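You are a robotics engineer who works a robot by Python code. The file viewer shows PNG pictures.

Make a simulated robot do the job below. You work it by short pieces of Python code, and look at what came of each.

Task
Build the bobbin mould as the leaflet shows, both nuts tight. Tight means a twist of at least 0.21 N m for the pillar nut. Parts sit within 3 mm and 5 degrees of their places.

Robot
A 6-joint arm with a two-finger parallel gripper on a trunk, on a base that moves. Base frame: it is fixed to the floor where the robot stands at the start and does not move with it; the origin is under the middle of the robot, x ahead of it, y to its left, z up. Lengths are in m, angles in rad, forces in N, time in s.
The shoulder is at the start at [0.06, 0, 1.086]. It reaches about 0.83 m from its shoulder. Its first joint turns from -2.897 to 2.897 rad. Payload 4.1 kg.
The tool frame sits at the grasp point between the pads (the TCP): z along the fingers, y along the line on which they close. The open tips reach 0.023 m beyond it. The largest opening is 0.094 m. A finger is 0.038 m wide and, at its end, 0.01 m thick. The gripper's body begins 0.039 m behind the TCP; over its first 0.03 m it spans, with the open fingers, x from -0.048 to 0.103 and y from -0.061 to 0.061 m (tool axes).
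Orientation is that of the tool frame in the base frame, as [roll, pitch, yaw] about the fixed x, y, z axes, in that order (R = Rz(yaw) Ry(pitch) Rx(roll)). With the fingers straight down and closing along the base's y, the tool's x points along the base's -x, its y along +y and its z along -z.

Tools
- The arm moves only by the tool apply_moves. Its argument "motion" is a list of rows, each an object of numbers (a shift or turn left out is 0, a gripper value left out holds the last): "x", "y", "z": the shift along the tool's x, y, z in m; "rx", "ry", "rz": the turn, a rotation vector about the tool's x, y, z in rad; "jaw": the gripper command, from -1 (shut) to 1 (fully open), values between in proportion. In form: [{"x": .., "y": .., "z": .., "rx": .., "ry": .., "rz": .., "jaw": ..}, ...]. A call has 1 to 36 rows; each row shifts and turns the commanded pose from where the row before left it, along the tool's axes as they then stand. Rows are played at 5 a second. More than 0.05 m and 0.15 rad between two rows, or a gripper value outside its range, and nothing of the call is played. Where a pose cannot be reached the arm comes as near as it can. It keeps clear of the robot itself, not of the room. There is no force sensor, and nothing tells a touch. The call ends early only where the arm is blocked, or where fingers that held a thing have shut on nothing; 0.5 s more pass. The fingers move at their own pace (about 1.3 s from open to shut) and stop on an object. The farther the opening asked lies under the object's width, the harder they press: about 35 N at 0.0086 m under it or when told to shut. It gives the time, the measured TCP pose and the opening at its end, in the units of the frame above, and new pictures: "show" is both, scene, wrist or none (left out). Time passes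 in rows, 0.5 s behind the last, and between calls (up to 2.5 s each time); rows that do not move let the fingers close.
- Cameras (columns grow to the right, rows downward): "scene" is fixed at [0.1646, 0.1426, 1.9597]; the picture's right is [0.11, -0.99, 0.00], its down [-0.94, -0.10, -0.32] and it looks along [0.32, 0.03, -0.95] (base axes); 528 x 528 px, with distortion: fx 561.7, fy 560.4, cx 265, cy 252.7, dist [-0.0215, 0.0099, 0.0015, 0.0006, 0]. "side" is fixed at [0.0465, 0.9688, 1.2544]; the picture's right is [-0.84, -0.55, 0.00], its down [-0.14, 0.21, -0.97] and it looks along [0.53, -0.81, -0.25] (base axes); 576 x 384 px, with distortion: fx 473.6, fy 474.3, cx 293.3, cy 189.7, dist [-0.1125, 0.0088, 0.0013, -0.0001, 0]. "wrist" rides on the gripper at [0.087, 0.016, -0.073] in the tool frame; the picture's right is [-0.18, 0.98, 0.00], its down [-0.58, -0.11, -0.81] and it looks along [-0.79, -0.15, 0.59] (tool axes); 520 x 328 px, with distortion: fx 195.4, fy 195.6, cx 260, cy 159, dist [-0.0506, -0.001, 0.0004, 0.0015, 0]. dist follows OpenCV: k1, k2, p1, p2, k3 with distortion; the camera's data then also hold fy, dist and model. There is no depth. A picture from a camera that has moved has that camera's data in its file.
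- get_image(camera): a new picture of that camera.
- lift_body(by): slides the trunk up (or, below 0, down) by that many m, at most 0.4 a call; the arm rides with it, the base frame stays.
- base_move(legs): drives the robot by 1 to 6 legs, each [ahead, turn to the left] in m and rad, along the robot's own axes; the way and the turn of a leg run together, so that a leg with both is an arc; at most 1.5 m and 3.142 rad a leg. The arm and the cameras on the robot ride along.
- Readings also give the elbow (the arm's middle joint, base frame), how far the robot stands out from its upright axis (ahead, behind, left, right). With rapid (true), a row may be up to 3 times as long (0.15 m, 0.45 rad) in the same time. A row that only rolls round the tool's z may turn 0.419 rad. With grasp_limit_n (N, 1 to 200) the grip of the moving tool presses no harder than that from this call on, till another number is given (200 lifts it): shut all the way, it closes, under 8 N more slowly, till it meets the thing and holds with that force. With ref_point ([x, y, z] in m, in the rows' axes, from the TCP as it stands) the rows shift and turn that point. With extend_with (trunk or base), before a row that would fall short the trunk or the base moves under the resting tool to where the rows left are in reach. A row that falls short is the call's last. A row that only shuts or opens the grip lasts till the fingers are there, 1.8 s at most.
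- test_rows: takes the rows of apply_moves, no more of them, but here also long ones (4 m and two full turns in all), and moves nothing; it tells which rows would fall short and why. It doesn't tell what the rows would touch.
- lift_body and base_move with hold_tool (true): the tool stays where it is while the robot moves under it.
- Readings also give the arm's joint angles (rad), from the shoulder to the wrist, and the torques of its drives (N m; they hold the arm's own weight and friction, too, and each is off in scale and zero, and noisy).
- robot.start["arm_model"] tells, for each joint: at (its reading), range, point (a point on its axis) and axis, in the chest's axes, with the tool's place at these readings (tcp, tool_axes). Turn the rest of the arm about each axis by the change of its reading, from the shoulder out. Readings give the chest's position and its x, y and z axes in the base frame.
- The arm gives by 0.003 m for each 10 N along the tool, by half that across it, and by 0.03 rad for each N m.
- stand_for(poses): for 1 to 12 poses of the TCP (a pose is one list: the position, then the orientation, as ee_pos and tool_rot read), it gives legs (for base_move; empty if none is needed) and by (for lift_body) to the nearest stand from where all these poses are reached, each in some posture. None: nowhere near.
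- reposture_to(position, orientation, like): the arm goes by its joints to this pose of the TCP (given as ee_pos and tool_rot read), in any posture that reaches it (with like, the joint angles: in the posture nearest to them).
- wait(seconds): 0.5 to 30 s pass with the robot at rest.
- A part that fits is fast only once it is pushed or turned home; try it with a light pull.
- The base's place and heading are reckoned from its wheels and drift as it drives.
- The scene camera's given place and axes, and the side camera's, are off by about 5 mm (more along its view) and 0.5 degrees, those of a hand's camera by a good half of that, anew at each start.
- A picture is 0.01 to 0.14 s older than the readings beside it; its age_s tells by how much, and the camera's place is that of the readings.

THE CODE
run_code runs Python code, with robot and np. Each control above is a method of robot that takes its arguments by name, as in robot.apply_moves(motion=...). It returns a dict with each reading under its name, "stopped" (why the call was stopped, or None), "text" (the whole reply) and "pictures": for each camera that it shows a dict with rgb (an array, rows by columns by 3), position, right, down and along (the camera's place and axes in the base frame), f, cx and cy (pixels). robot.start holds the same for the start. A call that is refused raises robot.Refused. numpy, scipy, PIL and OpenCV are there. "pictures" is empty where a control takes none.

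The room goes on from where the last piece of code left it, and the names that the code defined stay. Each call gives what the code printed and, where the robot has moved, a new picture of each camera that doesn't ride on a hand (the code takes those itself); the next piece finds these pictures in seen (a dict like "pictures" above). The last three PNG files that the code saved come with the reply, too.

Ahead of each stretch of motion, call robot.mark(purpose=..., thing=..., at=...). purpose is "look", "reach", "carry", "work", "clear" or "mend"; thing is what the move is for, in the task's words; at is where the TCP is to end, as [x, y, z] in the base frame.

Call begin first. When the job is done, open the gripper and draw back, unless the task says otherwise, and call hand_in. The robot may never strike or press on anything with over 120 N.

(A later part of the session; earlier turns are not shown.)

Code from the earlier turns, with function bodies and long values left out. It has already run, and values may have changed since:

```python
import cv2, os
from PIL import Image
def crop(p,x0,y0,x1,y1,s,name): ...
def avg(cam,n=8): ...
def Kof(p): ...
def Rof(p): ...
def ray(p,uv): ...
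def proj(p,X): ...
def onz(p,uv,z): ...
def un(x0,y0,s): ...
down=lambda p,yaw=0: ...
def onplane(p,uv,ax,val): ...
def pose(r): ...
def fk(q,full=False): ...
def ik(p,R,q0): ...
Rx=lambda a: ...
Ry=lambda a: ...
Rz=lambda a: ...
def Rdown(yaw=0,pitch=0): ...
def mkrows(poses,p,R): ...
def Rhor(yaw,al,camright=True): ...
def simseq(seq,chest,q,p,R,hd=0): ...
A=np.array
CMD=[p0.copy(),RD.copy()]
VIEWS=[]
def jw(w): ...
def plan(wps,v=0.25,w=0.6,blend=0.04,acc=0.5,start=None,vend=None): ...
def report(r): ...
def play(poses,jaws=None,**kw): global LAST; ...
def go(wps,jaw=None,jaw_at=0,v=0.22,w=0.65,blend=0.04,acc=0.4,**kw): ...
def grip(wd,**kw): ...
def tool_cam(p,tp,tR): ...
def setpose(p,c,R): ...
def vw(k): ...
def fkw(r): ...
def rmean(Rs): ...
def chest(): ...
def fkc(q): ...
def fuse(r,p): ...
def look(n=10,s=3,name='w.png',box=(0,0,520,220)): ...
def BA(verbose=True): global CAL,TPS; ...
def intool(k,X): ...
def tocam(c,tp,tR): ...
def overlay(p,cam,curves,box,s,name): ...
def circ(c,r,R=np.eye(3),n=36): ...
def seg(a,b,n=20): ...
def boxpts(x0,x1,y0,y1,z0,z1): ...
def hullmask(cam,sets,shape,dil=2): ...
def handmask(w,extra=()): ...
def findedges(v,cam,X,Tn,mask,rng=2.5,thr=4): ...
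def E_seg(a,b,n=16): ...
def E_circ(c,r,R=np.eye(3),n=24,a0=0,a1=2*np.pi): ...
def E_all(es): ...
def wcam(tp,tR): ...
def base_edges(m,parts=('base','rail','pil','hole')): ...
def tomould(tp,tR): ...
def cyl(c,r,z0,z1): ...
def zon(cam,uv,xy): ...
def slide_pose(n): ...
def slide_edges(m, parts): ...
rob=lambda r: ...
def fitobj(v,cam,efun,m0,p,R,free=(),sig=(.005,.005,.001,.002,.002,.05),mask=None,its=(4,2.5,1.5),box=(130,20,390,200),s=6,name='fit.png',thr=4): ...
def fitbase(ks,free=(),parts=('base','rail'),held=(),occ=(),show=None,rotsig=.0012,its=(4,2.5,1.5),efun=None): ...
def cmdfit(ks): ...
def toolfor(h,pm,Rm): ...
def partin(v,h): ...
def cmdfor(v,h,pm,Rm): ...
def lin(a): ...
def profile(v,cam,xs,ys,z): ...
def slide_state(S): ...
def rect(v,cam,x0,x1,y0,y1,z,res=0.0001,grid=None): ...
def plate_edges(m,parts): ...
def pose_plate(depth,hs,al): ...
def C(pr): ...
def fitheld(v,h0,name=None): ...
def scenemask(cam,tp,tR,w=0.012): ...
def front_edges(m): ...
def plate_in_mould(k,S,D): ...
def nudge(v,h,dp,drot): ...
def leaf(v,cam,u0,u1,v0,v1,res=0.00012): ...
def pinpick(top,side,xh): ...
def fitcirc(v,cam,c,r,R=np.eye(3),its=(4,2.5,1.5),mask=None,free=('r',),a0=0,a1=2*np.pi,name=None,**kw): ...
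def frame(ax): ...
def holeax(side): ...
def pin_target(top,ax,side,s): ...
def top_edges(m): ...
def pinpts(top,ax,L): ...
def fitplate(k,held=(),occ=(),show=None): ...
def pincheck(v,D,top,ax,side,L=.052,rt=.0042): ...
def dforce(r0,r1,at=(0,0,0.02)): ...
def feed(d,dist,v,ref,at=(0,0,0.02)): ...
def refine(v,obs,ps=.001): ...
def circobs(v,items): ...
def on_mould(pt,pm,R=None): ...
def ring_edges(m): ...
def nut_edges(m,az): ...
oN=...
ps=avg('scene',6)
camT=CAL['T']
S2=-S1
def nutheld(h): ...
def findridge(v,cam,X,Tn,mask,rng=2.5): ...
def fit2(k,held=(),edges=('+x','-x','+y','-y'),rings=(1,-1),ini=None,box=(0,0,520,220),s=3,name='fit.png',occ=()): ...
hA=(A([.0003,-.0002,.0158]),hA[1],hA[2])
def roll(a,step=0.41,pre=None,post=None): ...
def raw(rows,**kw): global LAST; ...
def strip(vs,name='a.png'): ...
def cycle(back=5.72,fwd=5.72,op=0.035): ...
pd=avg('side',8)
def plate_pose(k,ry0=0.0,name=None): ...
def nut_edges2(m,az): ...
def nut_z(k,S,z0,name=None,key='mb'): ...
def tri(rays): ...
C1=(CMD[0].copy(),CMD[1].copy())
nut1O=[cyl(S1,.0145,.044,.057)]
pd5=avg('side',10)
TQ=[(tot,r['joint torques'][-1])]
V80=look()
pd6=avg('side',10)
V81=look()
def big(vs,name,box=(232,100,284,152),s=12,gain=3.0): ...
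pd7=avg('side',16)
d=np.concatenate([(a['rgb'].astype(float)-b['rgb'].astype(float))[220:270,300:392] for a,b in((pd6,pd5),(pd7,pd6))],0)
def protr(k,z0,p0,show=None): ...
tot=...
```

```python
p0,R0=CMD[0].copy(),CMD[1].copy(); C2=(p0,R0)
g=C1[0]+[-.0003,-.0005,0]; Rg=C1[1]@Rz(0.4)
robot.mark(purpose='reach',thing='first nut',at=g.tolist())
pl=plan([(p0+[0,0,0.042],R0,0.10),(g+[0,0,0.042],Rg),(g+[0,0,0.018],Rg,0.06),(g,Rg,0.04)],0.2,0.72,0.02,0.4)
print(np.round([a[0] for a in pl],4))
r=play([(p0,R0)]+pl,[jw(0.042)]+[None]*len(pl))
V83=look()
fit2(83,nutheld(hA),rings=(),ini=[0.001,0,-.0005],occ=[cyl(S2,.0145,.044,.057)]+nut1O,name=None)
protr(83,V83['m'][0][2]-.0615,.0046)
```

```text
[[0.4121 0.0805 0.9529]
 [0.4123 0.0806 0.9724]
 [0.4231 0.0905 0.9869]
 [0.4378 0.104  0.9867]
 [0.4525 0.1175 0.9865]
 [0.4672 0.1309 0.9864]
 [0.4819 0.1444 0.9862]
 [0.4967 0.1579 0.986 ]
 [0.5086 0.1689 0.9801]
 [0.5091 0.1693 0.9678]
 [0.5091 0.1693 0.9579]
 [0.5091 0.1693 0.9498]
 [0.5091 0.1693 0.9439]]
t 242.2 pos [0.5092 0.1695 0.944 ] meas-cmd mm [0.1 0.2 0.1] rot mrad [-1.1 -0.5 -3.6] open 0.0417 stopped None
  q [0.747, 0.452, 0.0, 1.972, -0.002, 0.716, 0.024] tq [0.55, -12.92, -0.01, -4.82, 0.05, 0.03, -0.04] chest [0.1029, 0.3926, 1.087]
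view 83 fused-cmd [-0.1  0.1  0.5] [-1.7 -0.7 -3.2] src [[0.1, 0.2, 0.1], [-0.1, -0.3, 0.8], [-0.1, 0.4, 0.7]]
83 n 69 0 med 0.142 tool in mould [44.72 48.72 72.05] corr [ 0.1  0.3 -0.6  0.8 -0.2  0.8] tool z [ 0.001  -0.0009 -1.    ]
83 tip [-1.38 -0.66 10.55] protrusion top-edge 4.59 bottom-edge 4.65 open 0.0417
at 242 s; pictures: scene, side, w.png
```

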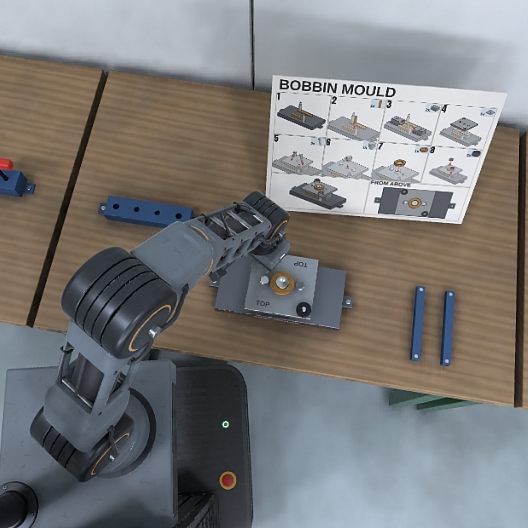

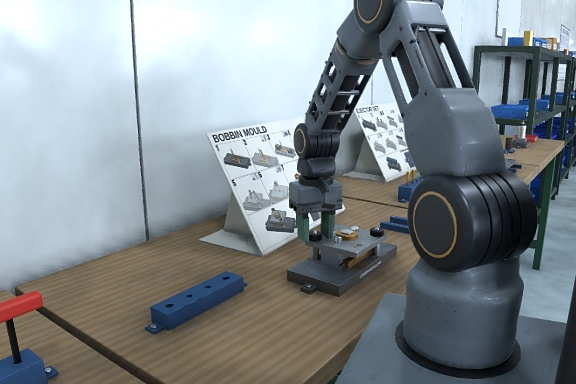

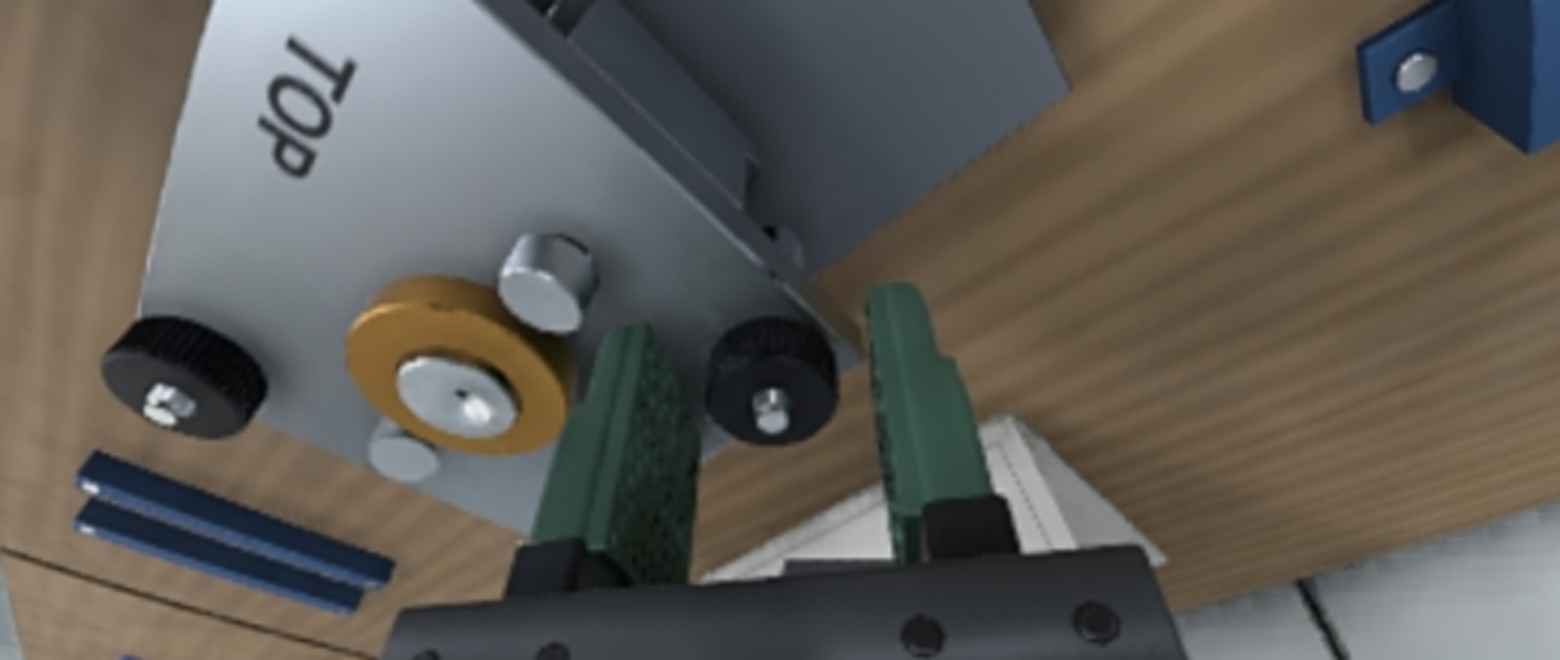

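```python
pd8=avg('side',12)
robot.mark(purpose='work',thing='first nut',at=CMD[0].tolist())
r=raw([dict(jaw=-1),dict(rz=0.15),dict(rz=0.10),dict(rz=0.05)]); tot=.3; TQ1=[(tot,r['joint torques'][-1])]
for i in range(3):
    r=raw([dict(rz=0.05)]); tot+=.05; TQ1.append((round(tot,2),r['joint torques'][-1]))
print(TQ1)
V84=look(); protr(84,.0106,.0046)
pd9=avg('side',12)
im=np.concatenate([cv2.resize(v['rgb'][220:270,300:392],None,fx=10,fy=10,interpolation=cv2.INTER_CUBIC) for v in (pd8,pd9)],0); Image.fromarray(im).save('d.png')
```

```text
t 244.1 pos [0.5093 0.1693 0.9439] meas-cmd mm [ 0.2 -0.  -0. ] rot mrad [-1.9 -0.8  5.4] open 0.0271 stopped None
  q [0.745, 0.452, 0.0, 1.97, -0.003, 0.717, 0.321] tq [1.02, -13.15, -0.02, -4.76, 0.4, -0.07, 0.29] chest [0.1029, 0.3925, 1.087]
t 244.6 pos [0.5093 0.1693 0.9439] meas-cmd mm [ 0.2 -0.  -0. ] rot mrad [-2.6  0.2  5.4] open 0.0271 stopped None
  q [0.745, 0.452, 0.0, 1.97, -0.003, 0.717, 0.368] tq [0.66, -12.86, 0.09, -5.2, 0.26, 0.01, 0.22] chest [0.1029, 0.3926, 1.087]
t 245.2 pos [0.5093 0.1694 0.9439] meas-cmd mm [ 0.2  0.1 -0. ] rot mrad [0.6 0.9 3.4] open 0.027 stopped None
  q [0.745, 0.452, 0.0, 1.972, -0.003, 0.717, 0.421] tq [0.52, -13.43, -0.03, -5.83, 0.08, 0.17, 0.17] chest [0.1023, 0.3931, 1.0872]
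t 245.7 pos [0.5094 0.1694 0.944 ] meas-cmd mm [0.3 0.1 0.1] rot mrad [-2.6  2.6  3.4] open 0.0266 stopped None
  q [0.745, 0.452, 0.0, 1.97, -0.002, 0.719, 0.469] tq [0.73, -13.81, 0.17, -5.85, 0.21, 0.0, 0.17] chest [0.1023, 0.3931, 1.0873]
[(0.3, 0.29), (0.35, 0.22), (0.4, 0.17), (0.45, 0.17)]
view 84 fused-cmd [0.1 0.4 0.7] [-1.4  1.6  4. ] src [[0.3, 0.1, 0.1], [-0.4, 0.1, 1.0], [0.6, 0.9, 1.2]]
84 tip [-1.6  -0.53 10.6 ] protrusion top-edge 4.64 bottom-edge 4.75 open 0.0266
at 246 s; pictures: scene, side, w.png, d.png
```

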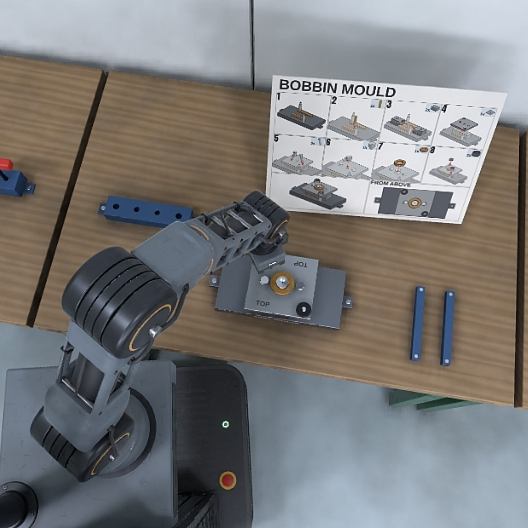

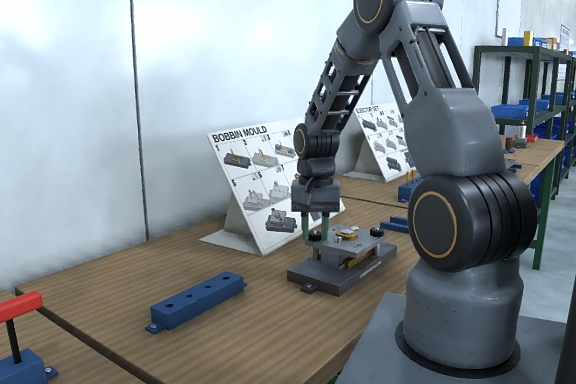

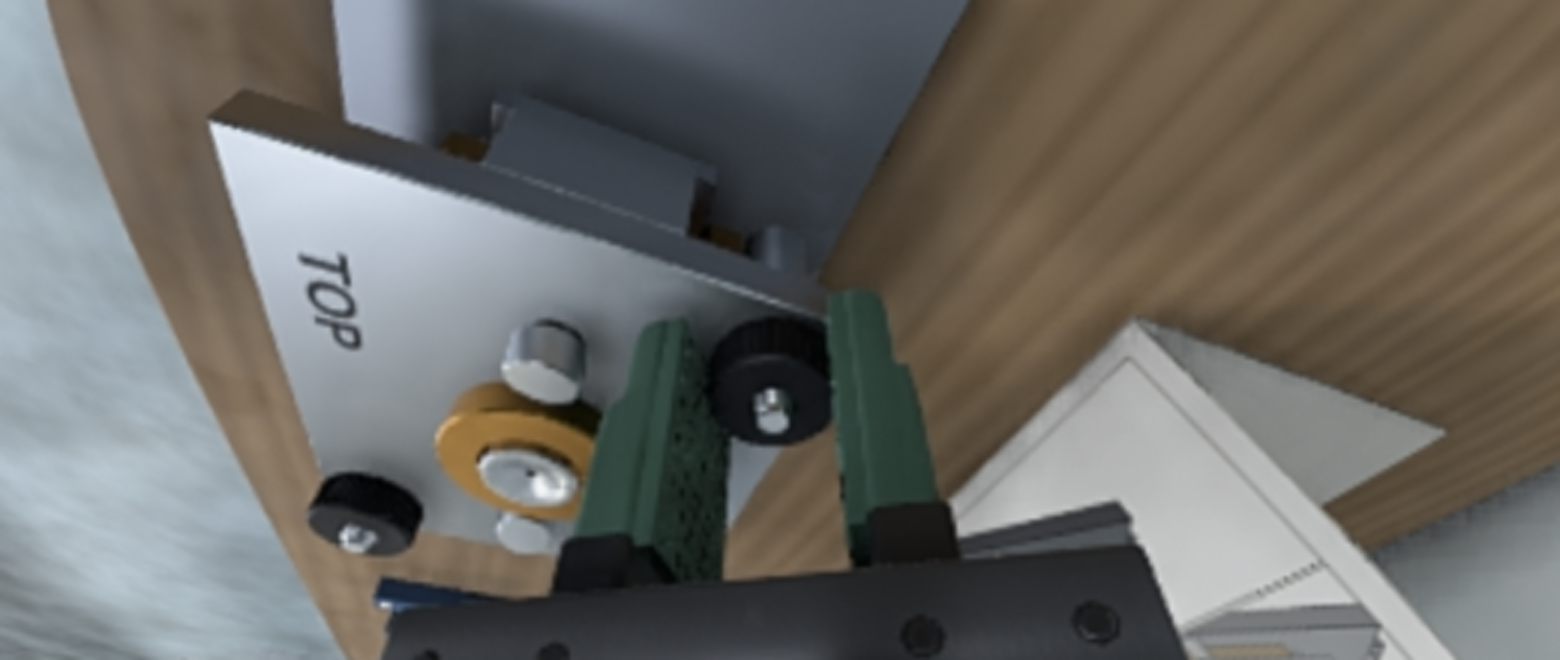

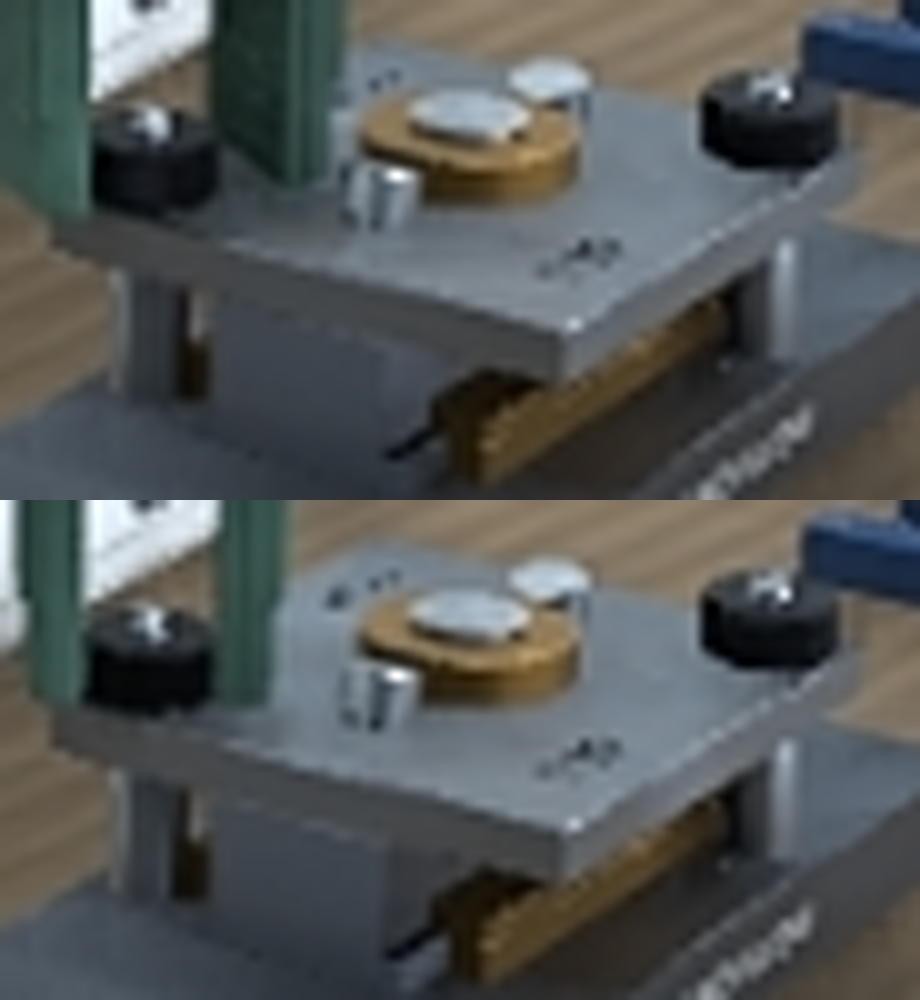

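```python
hi=0
for i in range(8):
    r=raw([dict(rz=0.045)]); tot+=.045; q=r['joint torques'][-1]; TQ1.append((round(tot,2),q,r['opening']))
    hi=hi+1 if q>=0.30 else 0
    if hi>=2: break
print(TQ1)
V85=look(); protr(85,.0106,.0046)
```

```text
t 246.2 pos [0.5094 0.1694 0.9441] meas-cmd mm [0.3 0.1 0.2] rot mrad [-0.3  2.8  6.4] open 0.0265 stopped None
  q [0.747, 0.452, 0.0, 1.97, -0.002, 0.719, 0.511] tq [0.63, -13.85, 0.07, -5.92, 0.21, 0.05, 0.19] chest [0.1023, 0.3931, 1.0873]
t 246.7 pos [0.5095 0.1693 0.9441] meas-cmd mm [ 0.4 -0.   0.2] rot mrad [-2.9  1.5  6.4] open 0.0265 stopped None
  q [0.747, 0.452, 0.0, 1.969, -0.002, 0.721, 0.555] tq [0.76, -13.84, 0.21, -6.0, 0.3, 0.04, 0.27] chest [0.1023, 0.3931, 1.0873]
t 247.1 pos [0.5096 0.1693 0.9442] meas-cmd mm [ 0.5 -0.   0.3] rot mrad [ 1.3  2.2 12.4] open 0.0265 stopped None
  q [0.747, 0.454, 0.0, 1.969, -0.002, 0.721, 0.597] tq [0.91, -13.82, 0.09, -5.95, 0.4, 0.02, 0.31] chest [0.1023, 0.3931, 1.0873]
t 247.5 pos [0.5096 0.1691 0.9443] meas-cmd mm [ 0.5 -0.2  0.4] rot mrad [ 2.4 -0.8 11.4] open 0.0263 stopped None
  q [0.747, 0.454, 0.0, 1.969, 0.002, 0.721, 0.639] tq [0.56, -14.47, 0.09, -5.63, 0.43, -0.11, 0.29] chest [0.1022, 0.3931, 1.0873]
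t 247.9 pos [0.5097 0.169  0.9443] meas-cmd mm [ 0.6 -0.3  0.4] rot mrad [ 2.1  0.  11.4] open 0.0268 stopped None
  q [0.747, 0.454, 0.0, 1.969, 0.002, 0.721, 0.684] tq [0.58, -13.13, 0.16, -5.25, 0.25, 0.03, 0.25] chest [0.1021, 0.3932, 1.0873]
t 248.3 pos [0.5097 0.169  0.9443] meas-cmd mm [ 0.6 -0.3  0.4] rot mrad [1.8 1.1 8.4] open 0.0268 stopped None
  q [0.747, 0.454, 0.0, 1.969, 0.002, 0.721, 0.731] tq [0.73, -12.87, 0.19, -5.22, 0.25, 0.04, 0.21] chest [0.1021, 0.3932, 1.0873]
t 248.7 pos [0.5097 0.169  0.9443] meas-cmd mm [ 0.6 -0.3  0.4] rot mrad [ 2.1 -0.2  6.4] open 0.0268 stopped None
  q [0.747, 0.454, 0.0, 1.969, 0.002, 0.721, 0.777] tq [0.69, -12.77, 0.09, -5.06, 0.28, 0.02, 0.16] chest [0.1021, 0.3932, 1.0873]
t 249.1 pos [0.5097 0.169  0.9443] meas-cmd mm [ 0.6 -0.3  0.4] rot mrad [-0.9 -0.7  5.4] open 0.0265 stopped None
  q [0.747, 0.454, 0.0, 1.969, 0.0, 0.721, 0.826] tq [0.62, -12.9, 0.13, -5.07, 0.33, -0.02, 0.12] chest [0.1022, 0.3932, 1.0873]
[(0.3, 0.29), (0.35, 0.22), (0.4, 0.17), (0.45, 0.17), (0.49, 0.19, 0.0265), (0.54, 0.27, 0.0265), (0.58, 0.31, 0.0265), (0.63, 0.29, 0.0263), (0.68, 0.25, 0.0268), (0.72, 0.21, 0.0268), (0.77, 0.16, 0.0268), (0.81, 0.12, 0.0265)]
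view 85 fused-cmd [0.5 0.3 0.4] [0.5 0.2 5.1] src [[0.6, -0.3, 0.4], [0.9, 0.6, 0.2], [0.0, 0.5, 0.6]]
85 tip [-0.6  -0.32 10.6 ] protrusion top-edge 4.59 bottom-edge 4.37 open 0.0265
at 249 s; pictures: scene, side, w.png
```

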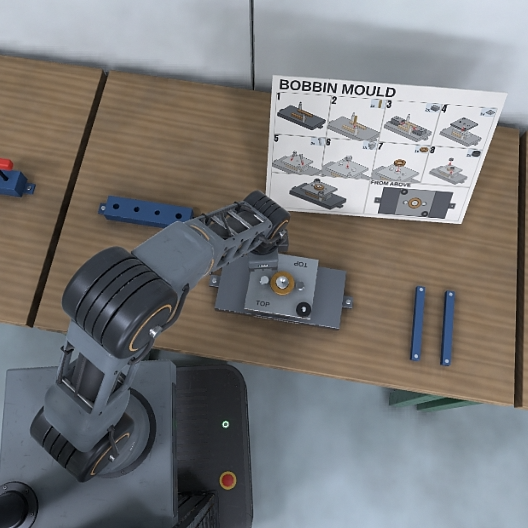

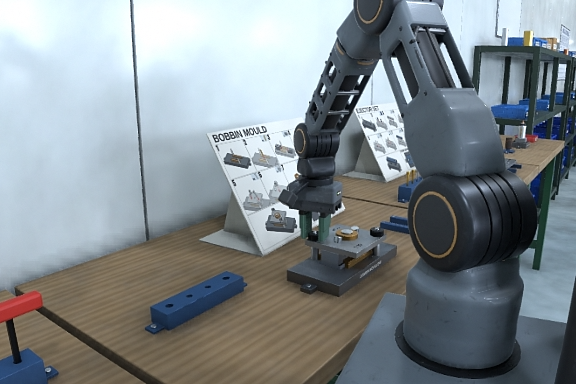

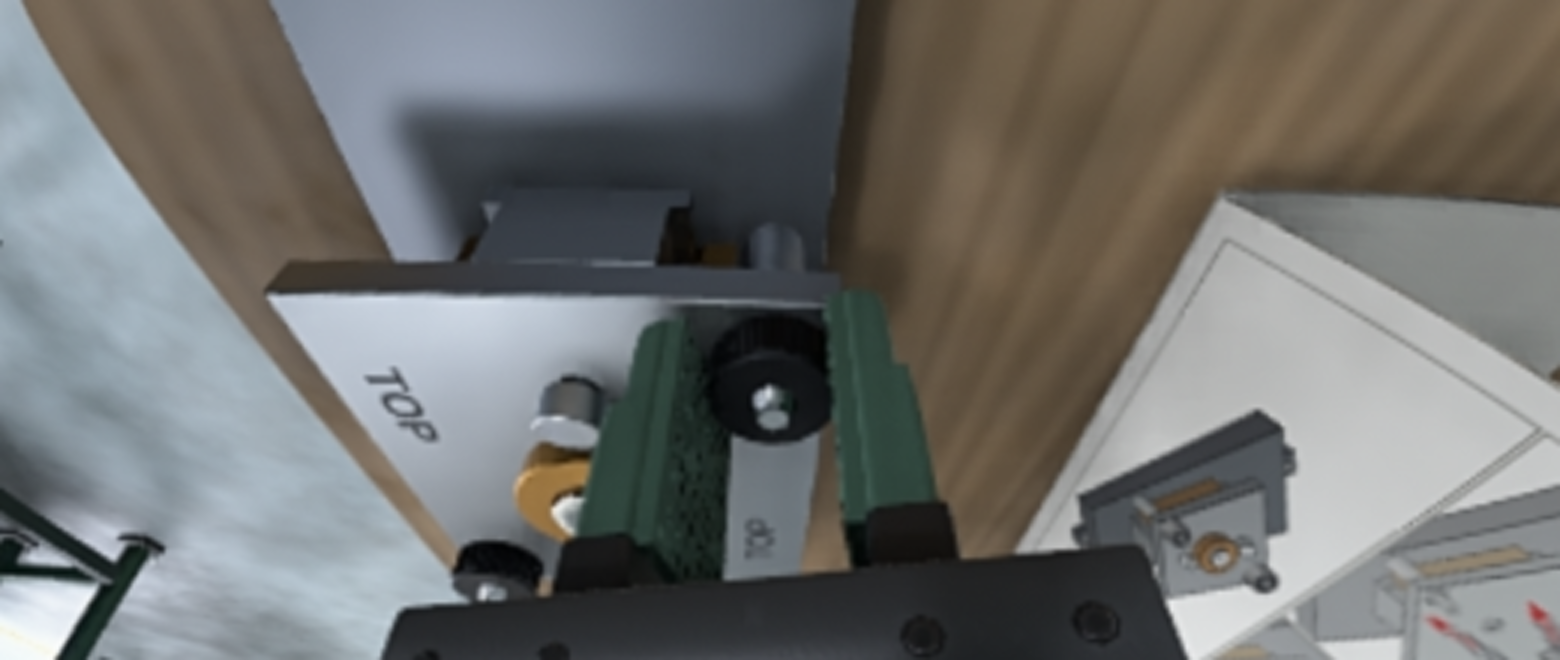

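```python
r=raw([dict(rz=0.40),dict(rz=0.17)]); tot+=.57; TQ1.append((round(tot,2),r['joint torques'][-1],r['opening']))
V86=look(); protr(86,.0106,.0046)
```

```text
t 249.8 pos [0.5096 0.1703 0.9443] meas-cmd mm [0.5 1.  0.4] rot mrad [0.2 0.5 6.4] open 0.0268 stopped None
  q [0.747, 0.454, 0.0, 1.967, 0.002, 0.721, 1.393] tq [0.84, -12.55, 0.1, -5.29, 0.24, 0.05, 0.36] chest [0.1022, 0.3932, 1.0873]
view 86 fused-cmd [0.7 0.6 1. ] [1.2 0.6 7.1] src [[0.5, 1.0, 0.4], [0.8, 0.6, 1.6], [0.8, 0.3, 1.1]]
86 tip [-0.76 -0.39 10.6 ] protrusion top-edge 4.5 bottom-edge 4.77 open 0.0268
at 250 s; pictures: scene, side, w.png
```

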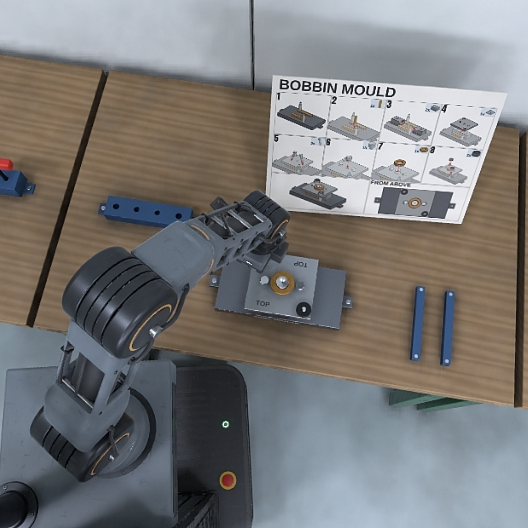

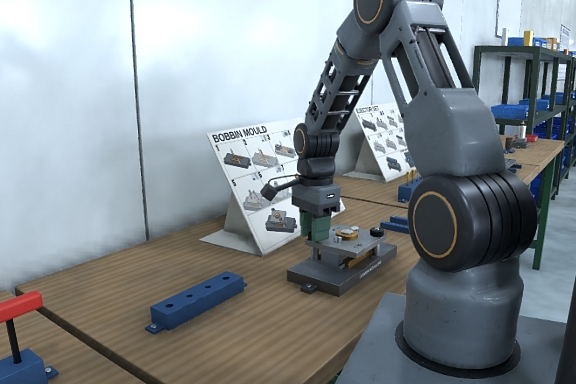

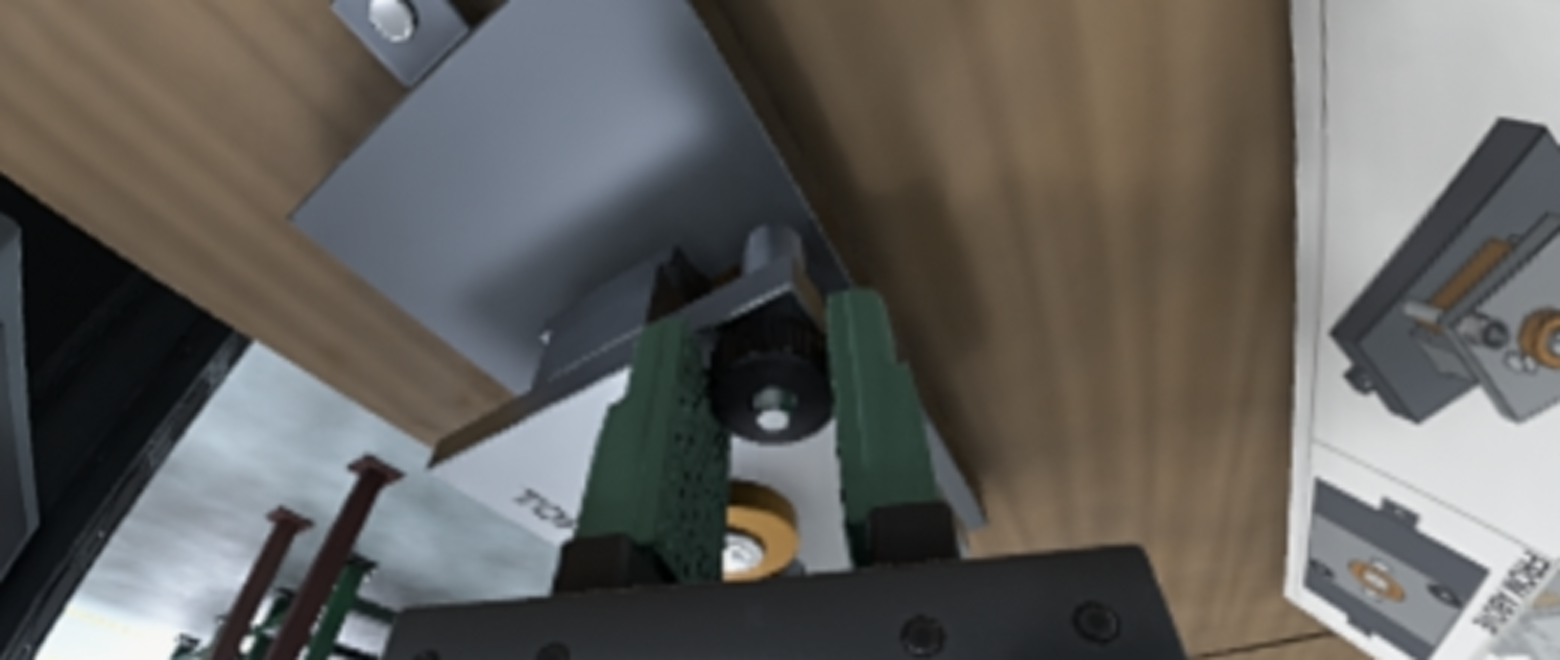

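```python
p0,R0=CMD[0].copy(),CMD[1].copy()
g=A([0.47,0.29,1.09])
robot.mark(purpose='clear',thing='first nut',at=g.tolist())
pl=plan([(p0+[0,0,0.06],R0,0.12),(g,R0@Rz(-0.6))],0.22,0.65,0.03,0.4)
r=play([(p0,R0)]+pl,[jw(0.040)]+[None]*3+[1.0]*(len(pl)-3))
V87=look(box=(0,0,520,220))
psF=avg('scene',10); pdF=avg('side',12)
crop(psF,200,225,370,345,6,'s.png'); crop(pdF,280,215,405,300,9,'d.png')
```

```text
t 252.7 pos [0.4703 0.2913 1.0905] meas-cmd mm [0.3 1.3 0.5] rot mrad [-1.3  1.4 -5.6] open 0.0939 stopped None
  q [0.501, -0.063, 0.0, 2.14, -0.003, 1.065, 1.052] tq [0.69, -6.59, 0.19, -6.69, 0.07, 0.08, 0.01] chest [0.1021, 0.3932, 1.0873]
view 87 fused-cmd [0.7 0.9 1.2] [-1.5  1.6 -4.5] src [[0.3, 1.3, 0.5], [1.1, 0.3, 1.2], [0.8, 1.1, 1.8]]
at 253 s; pictures: scene, side, w.png, s.png, d.png
```

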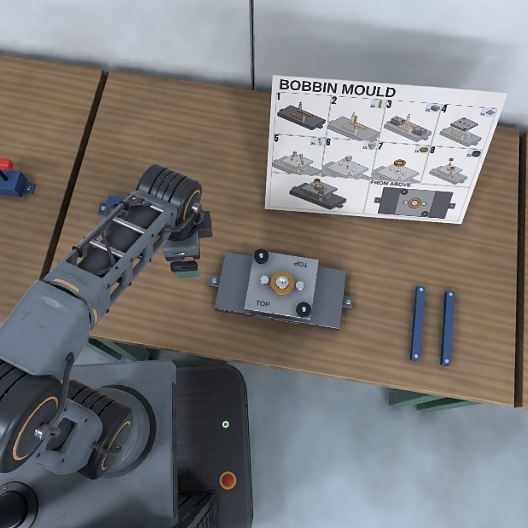

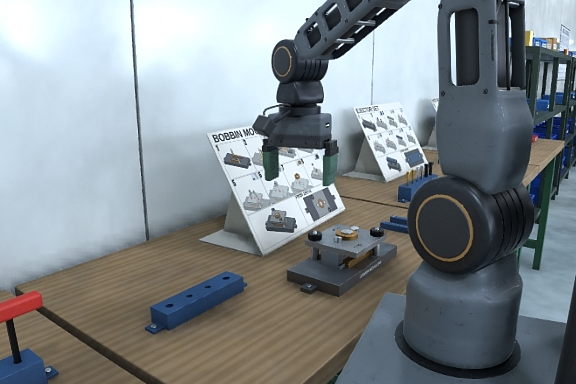

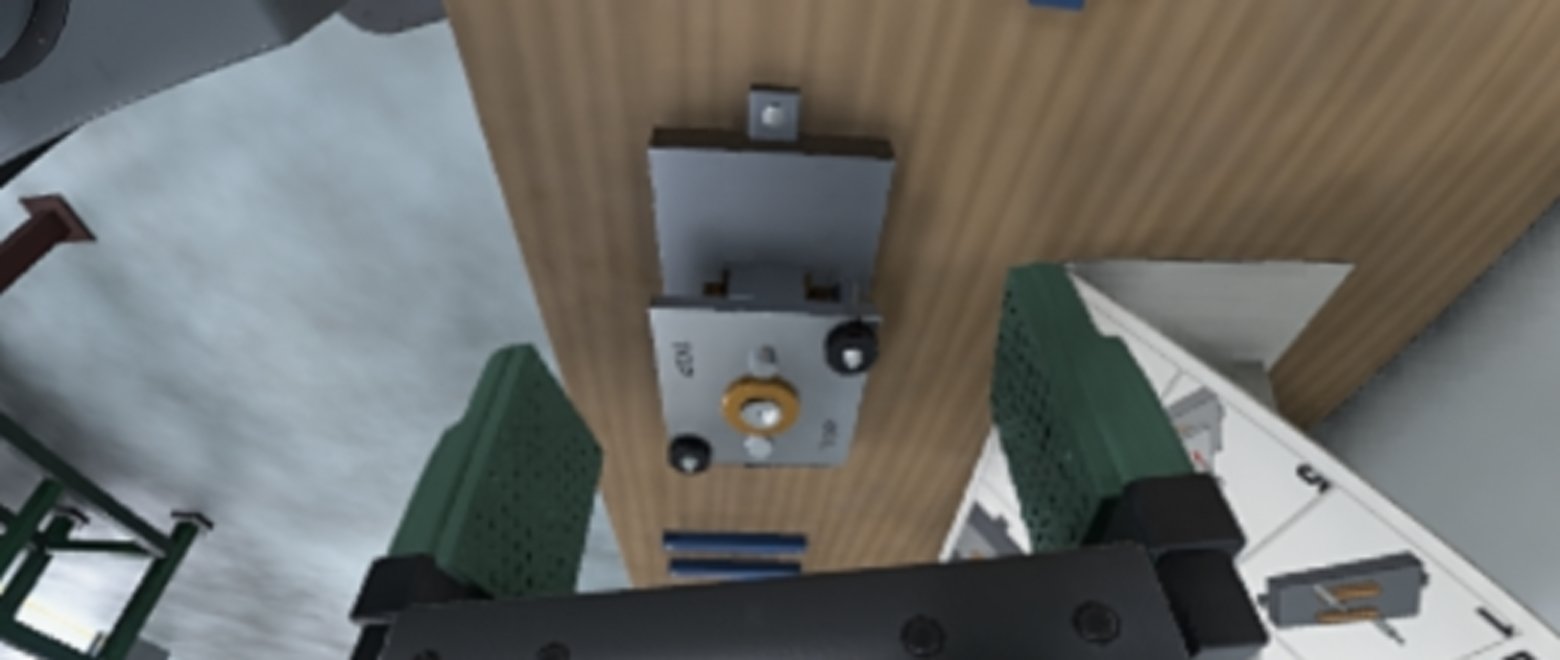

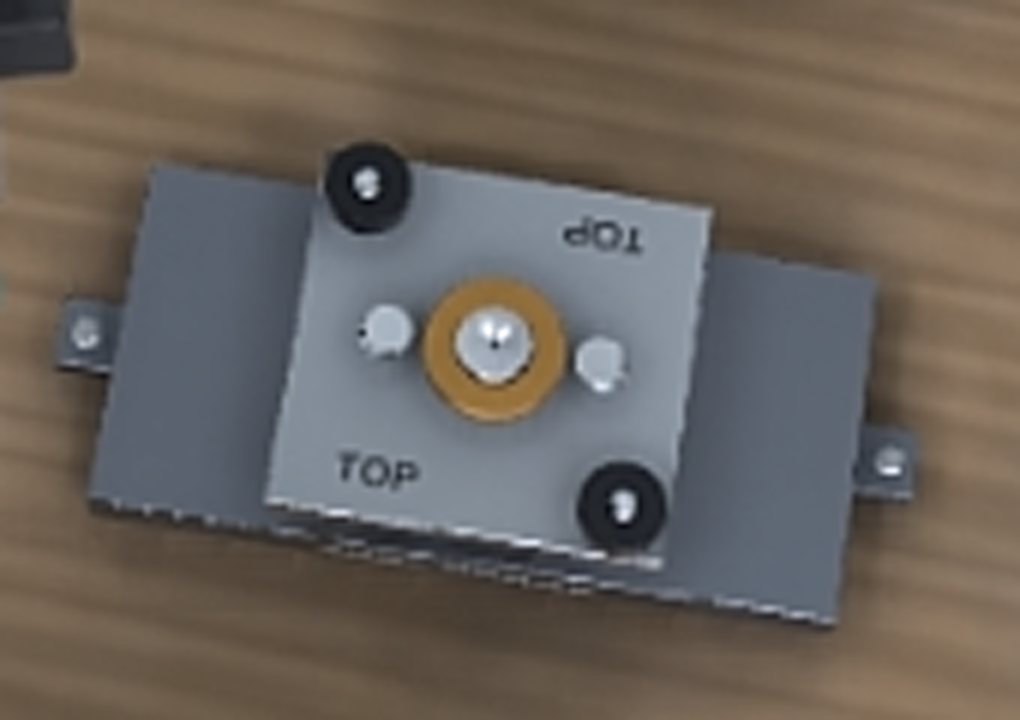

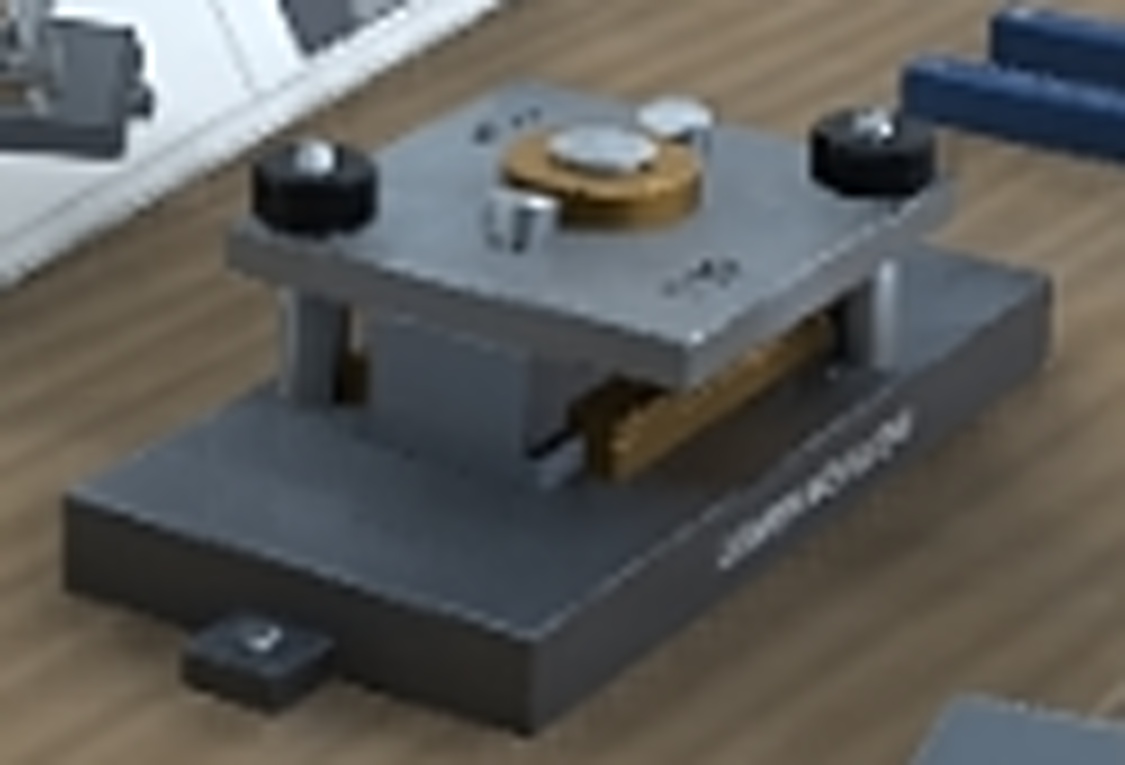

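```python
def df(a,b,box,s,k=3):
    x0,y0,x1,y1=box; a=a['rgb'].astype(float); b=b['rgb'].astype(float); b*=np.median(a)/np.median(b)
    return cv2.resize(np.clip(128+k*(a-b)[y0:y1,x0:x1],0,255).astype(np.uint8),None,fx=s,fy=s,interpolation=cv2.INTER_CUBIC)
Image.fromarray(df(psF,ps,(230,235,340,330),8)).save('a.png')
Image.fromarray(df(pdF,pd,(295,215,400,280),9)).save('b.png')
Image.fromarray(np.concatenate([robot.start['pictures']['scene']['rgb'],psF['rgb']],1)).save('c.png')
```

```text
at 253 s; pictures: a.png, b.png, c.png
```

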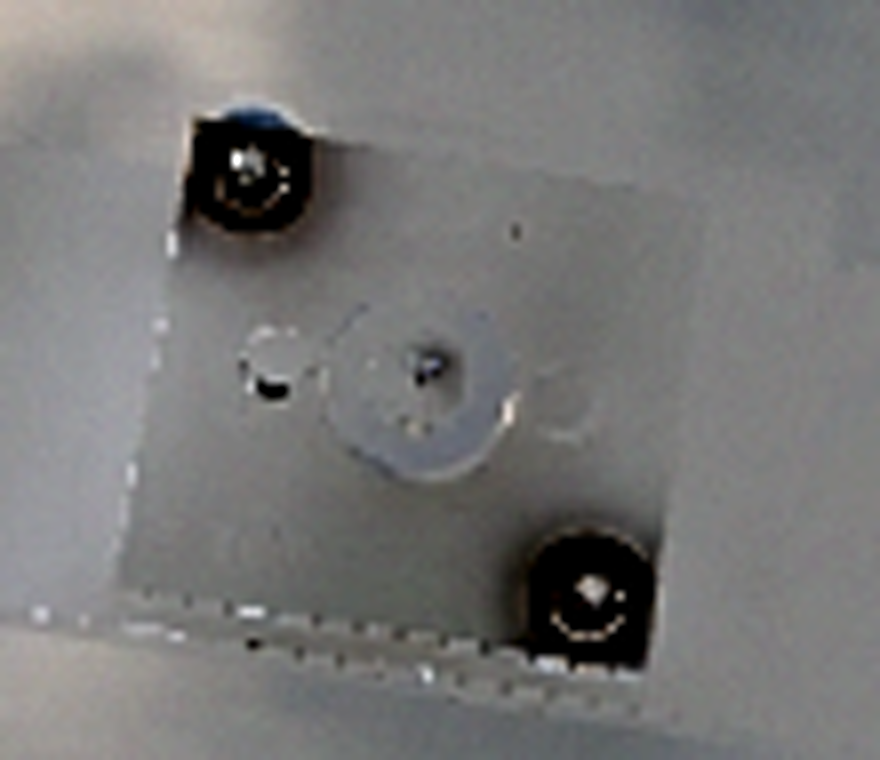

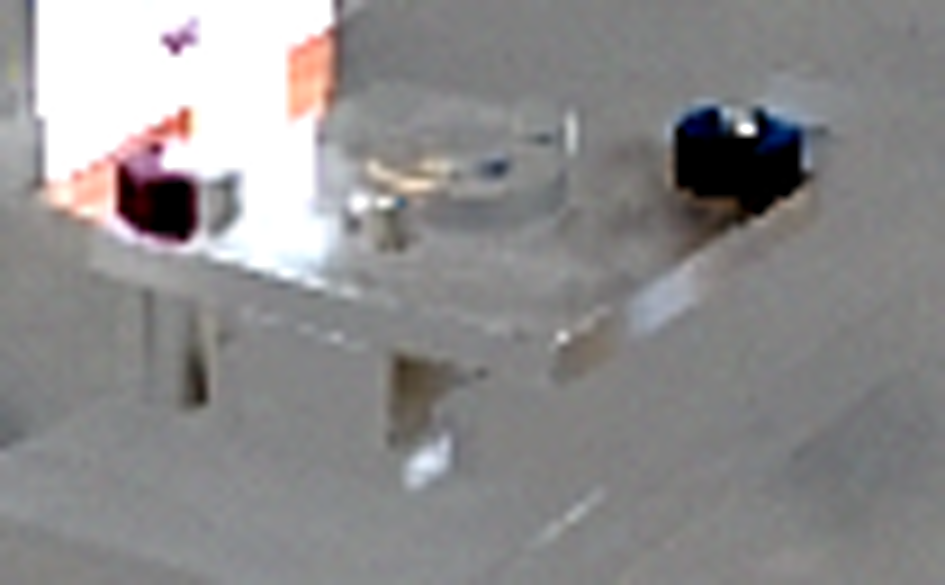

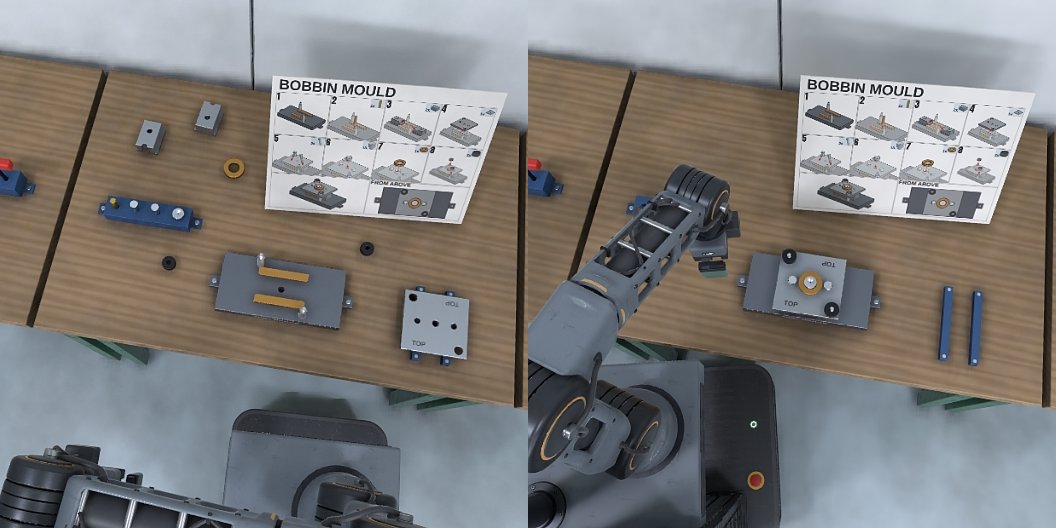

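Request:
hand_in()

```text
Handed in.
```

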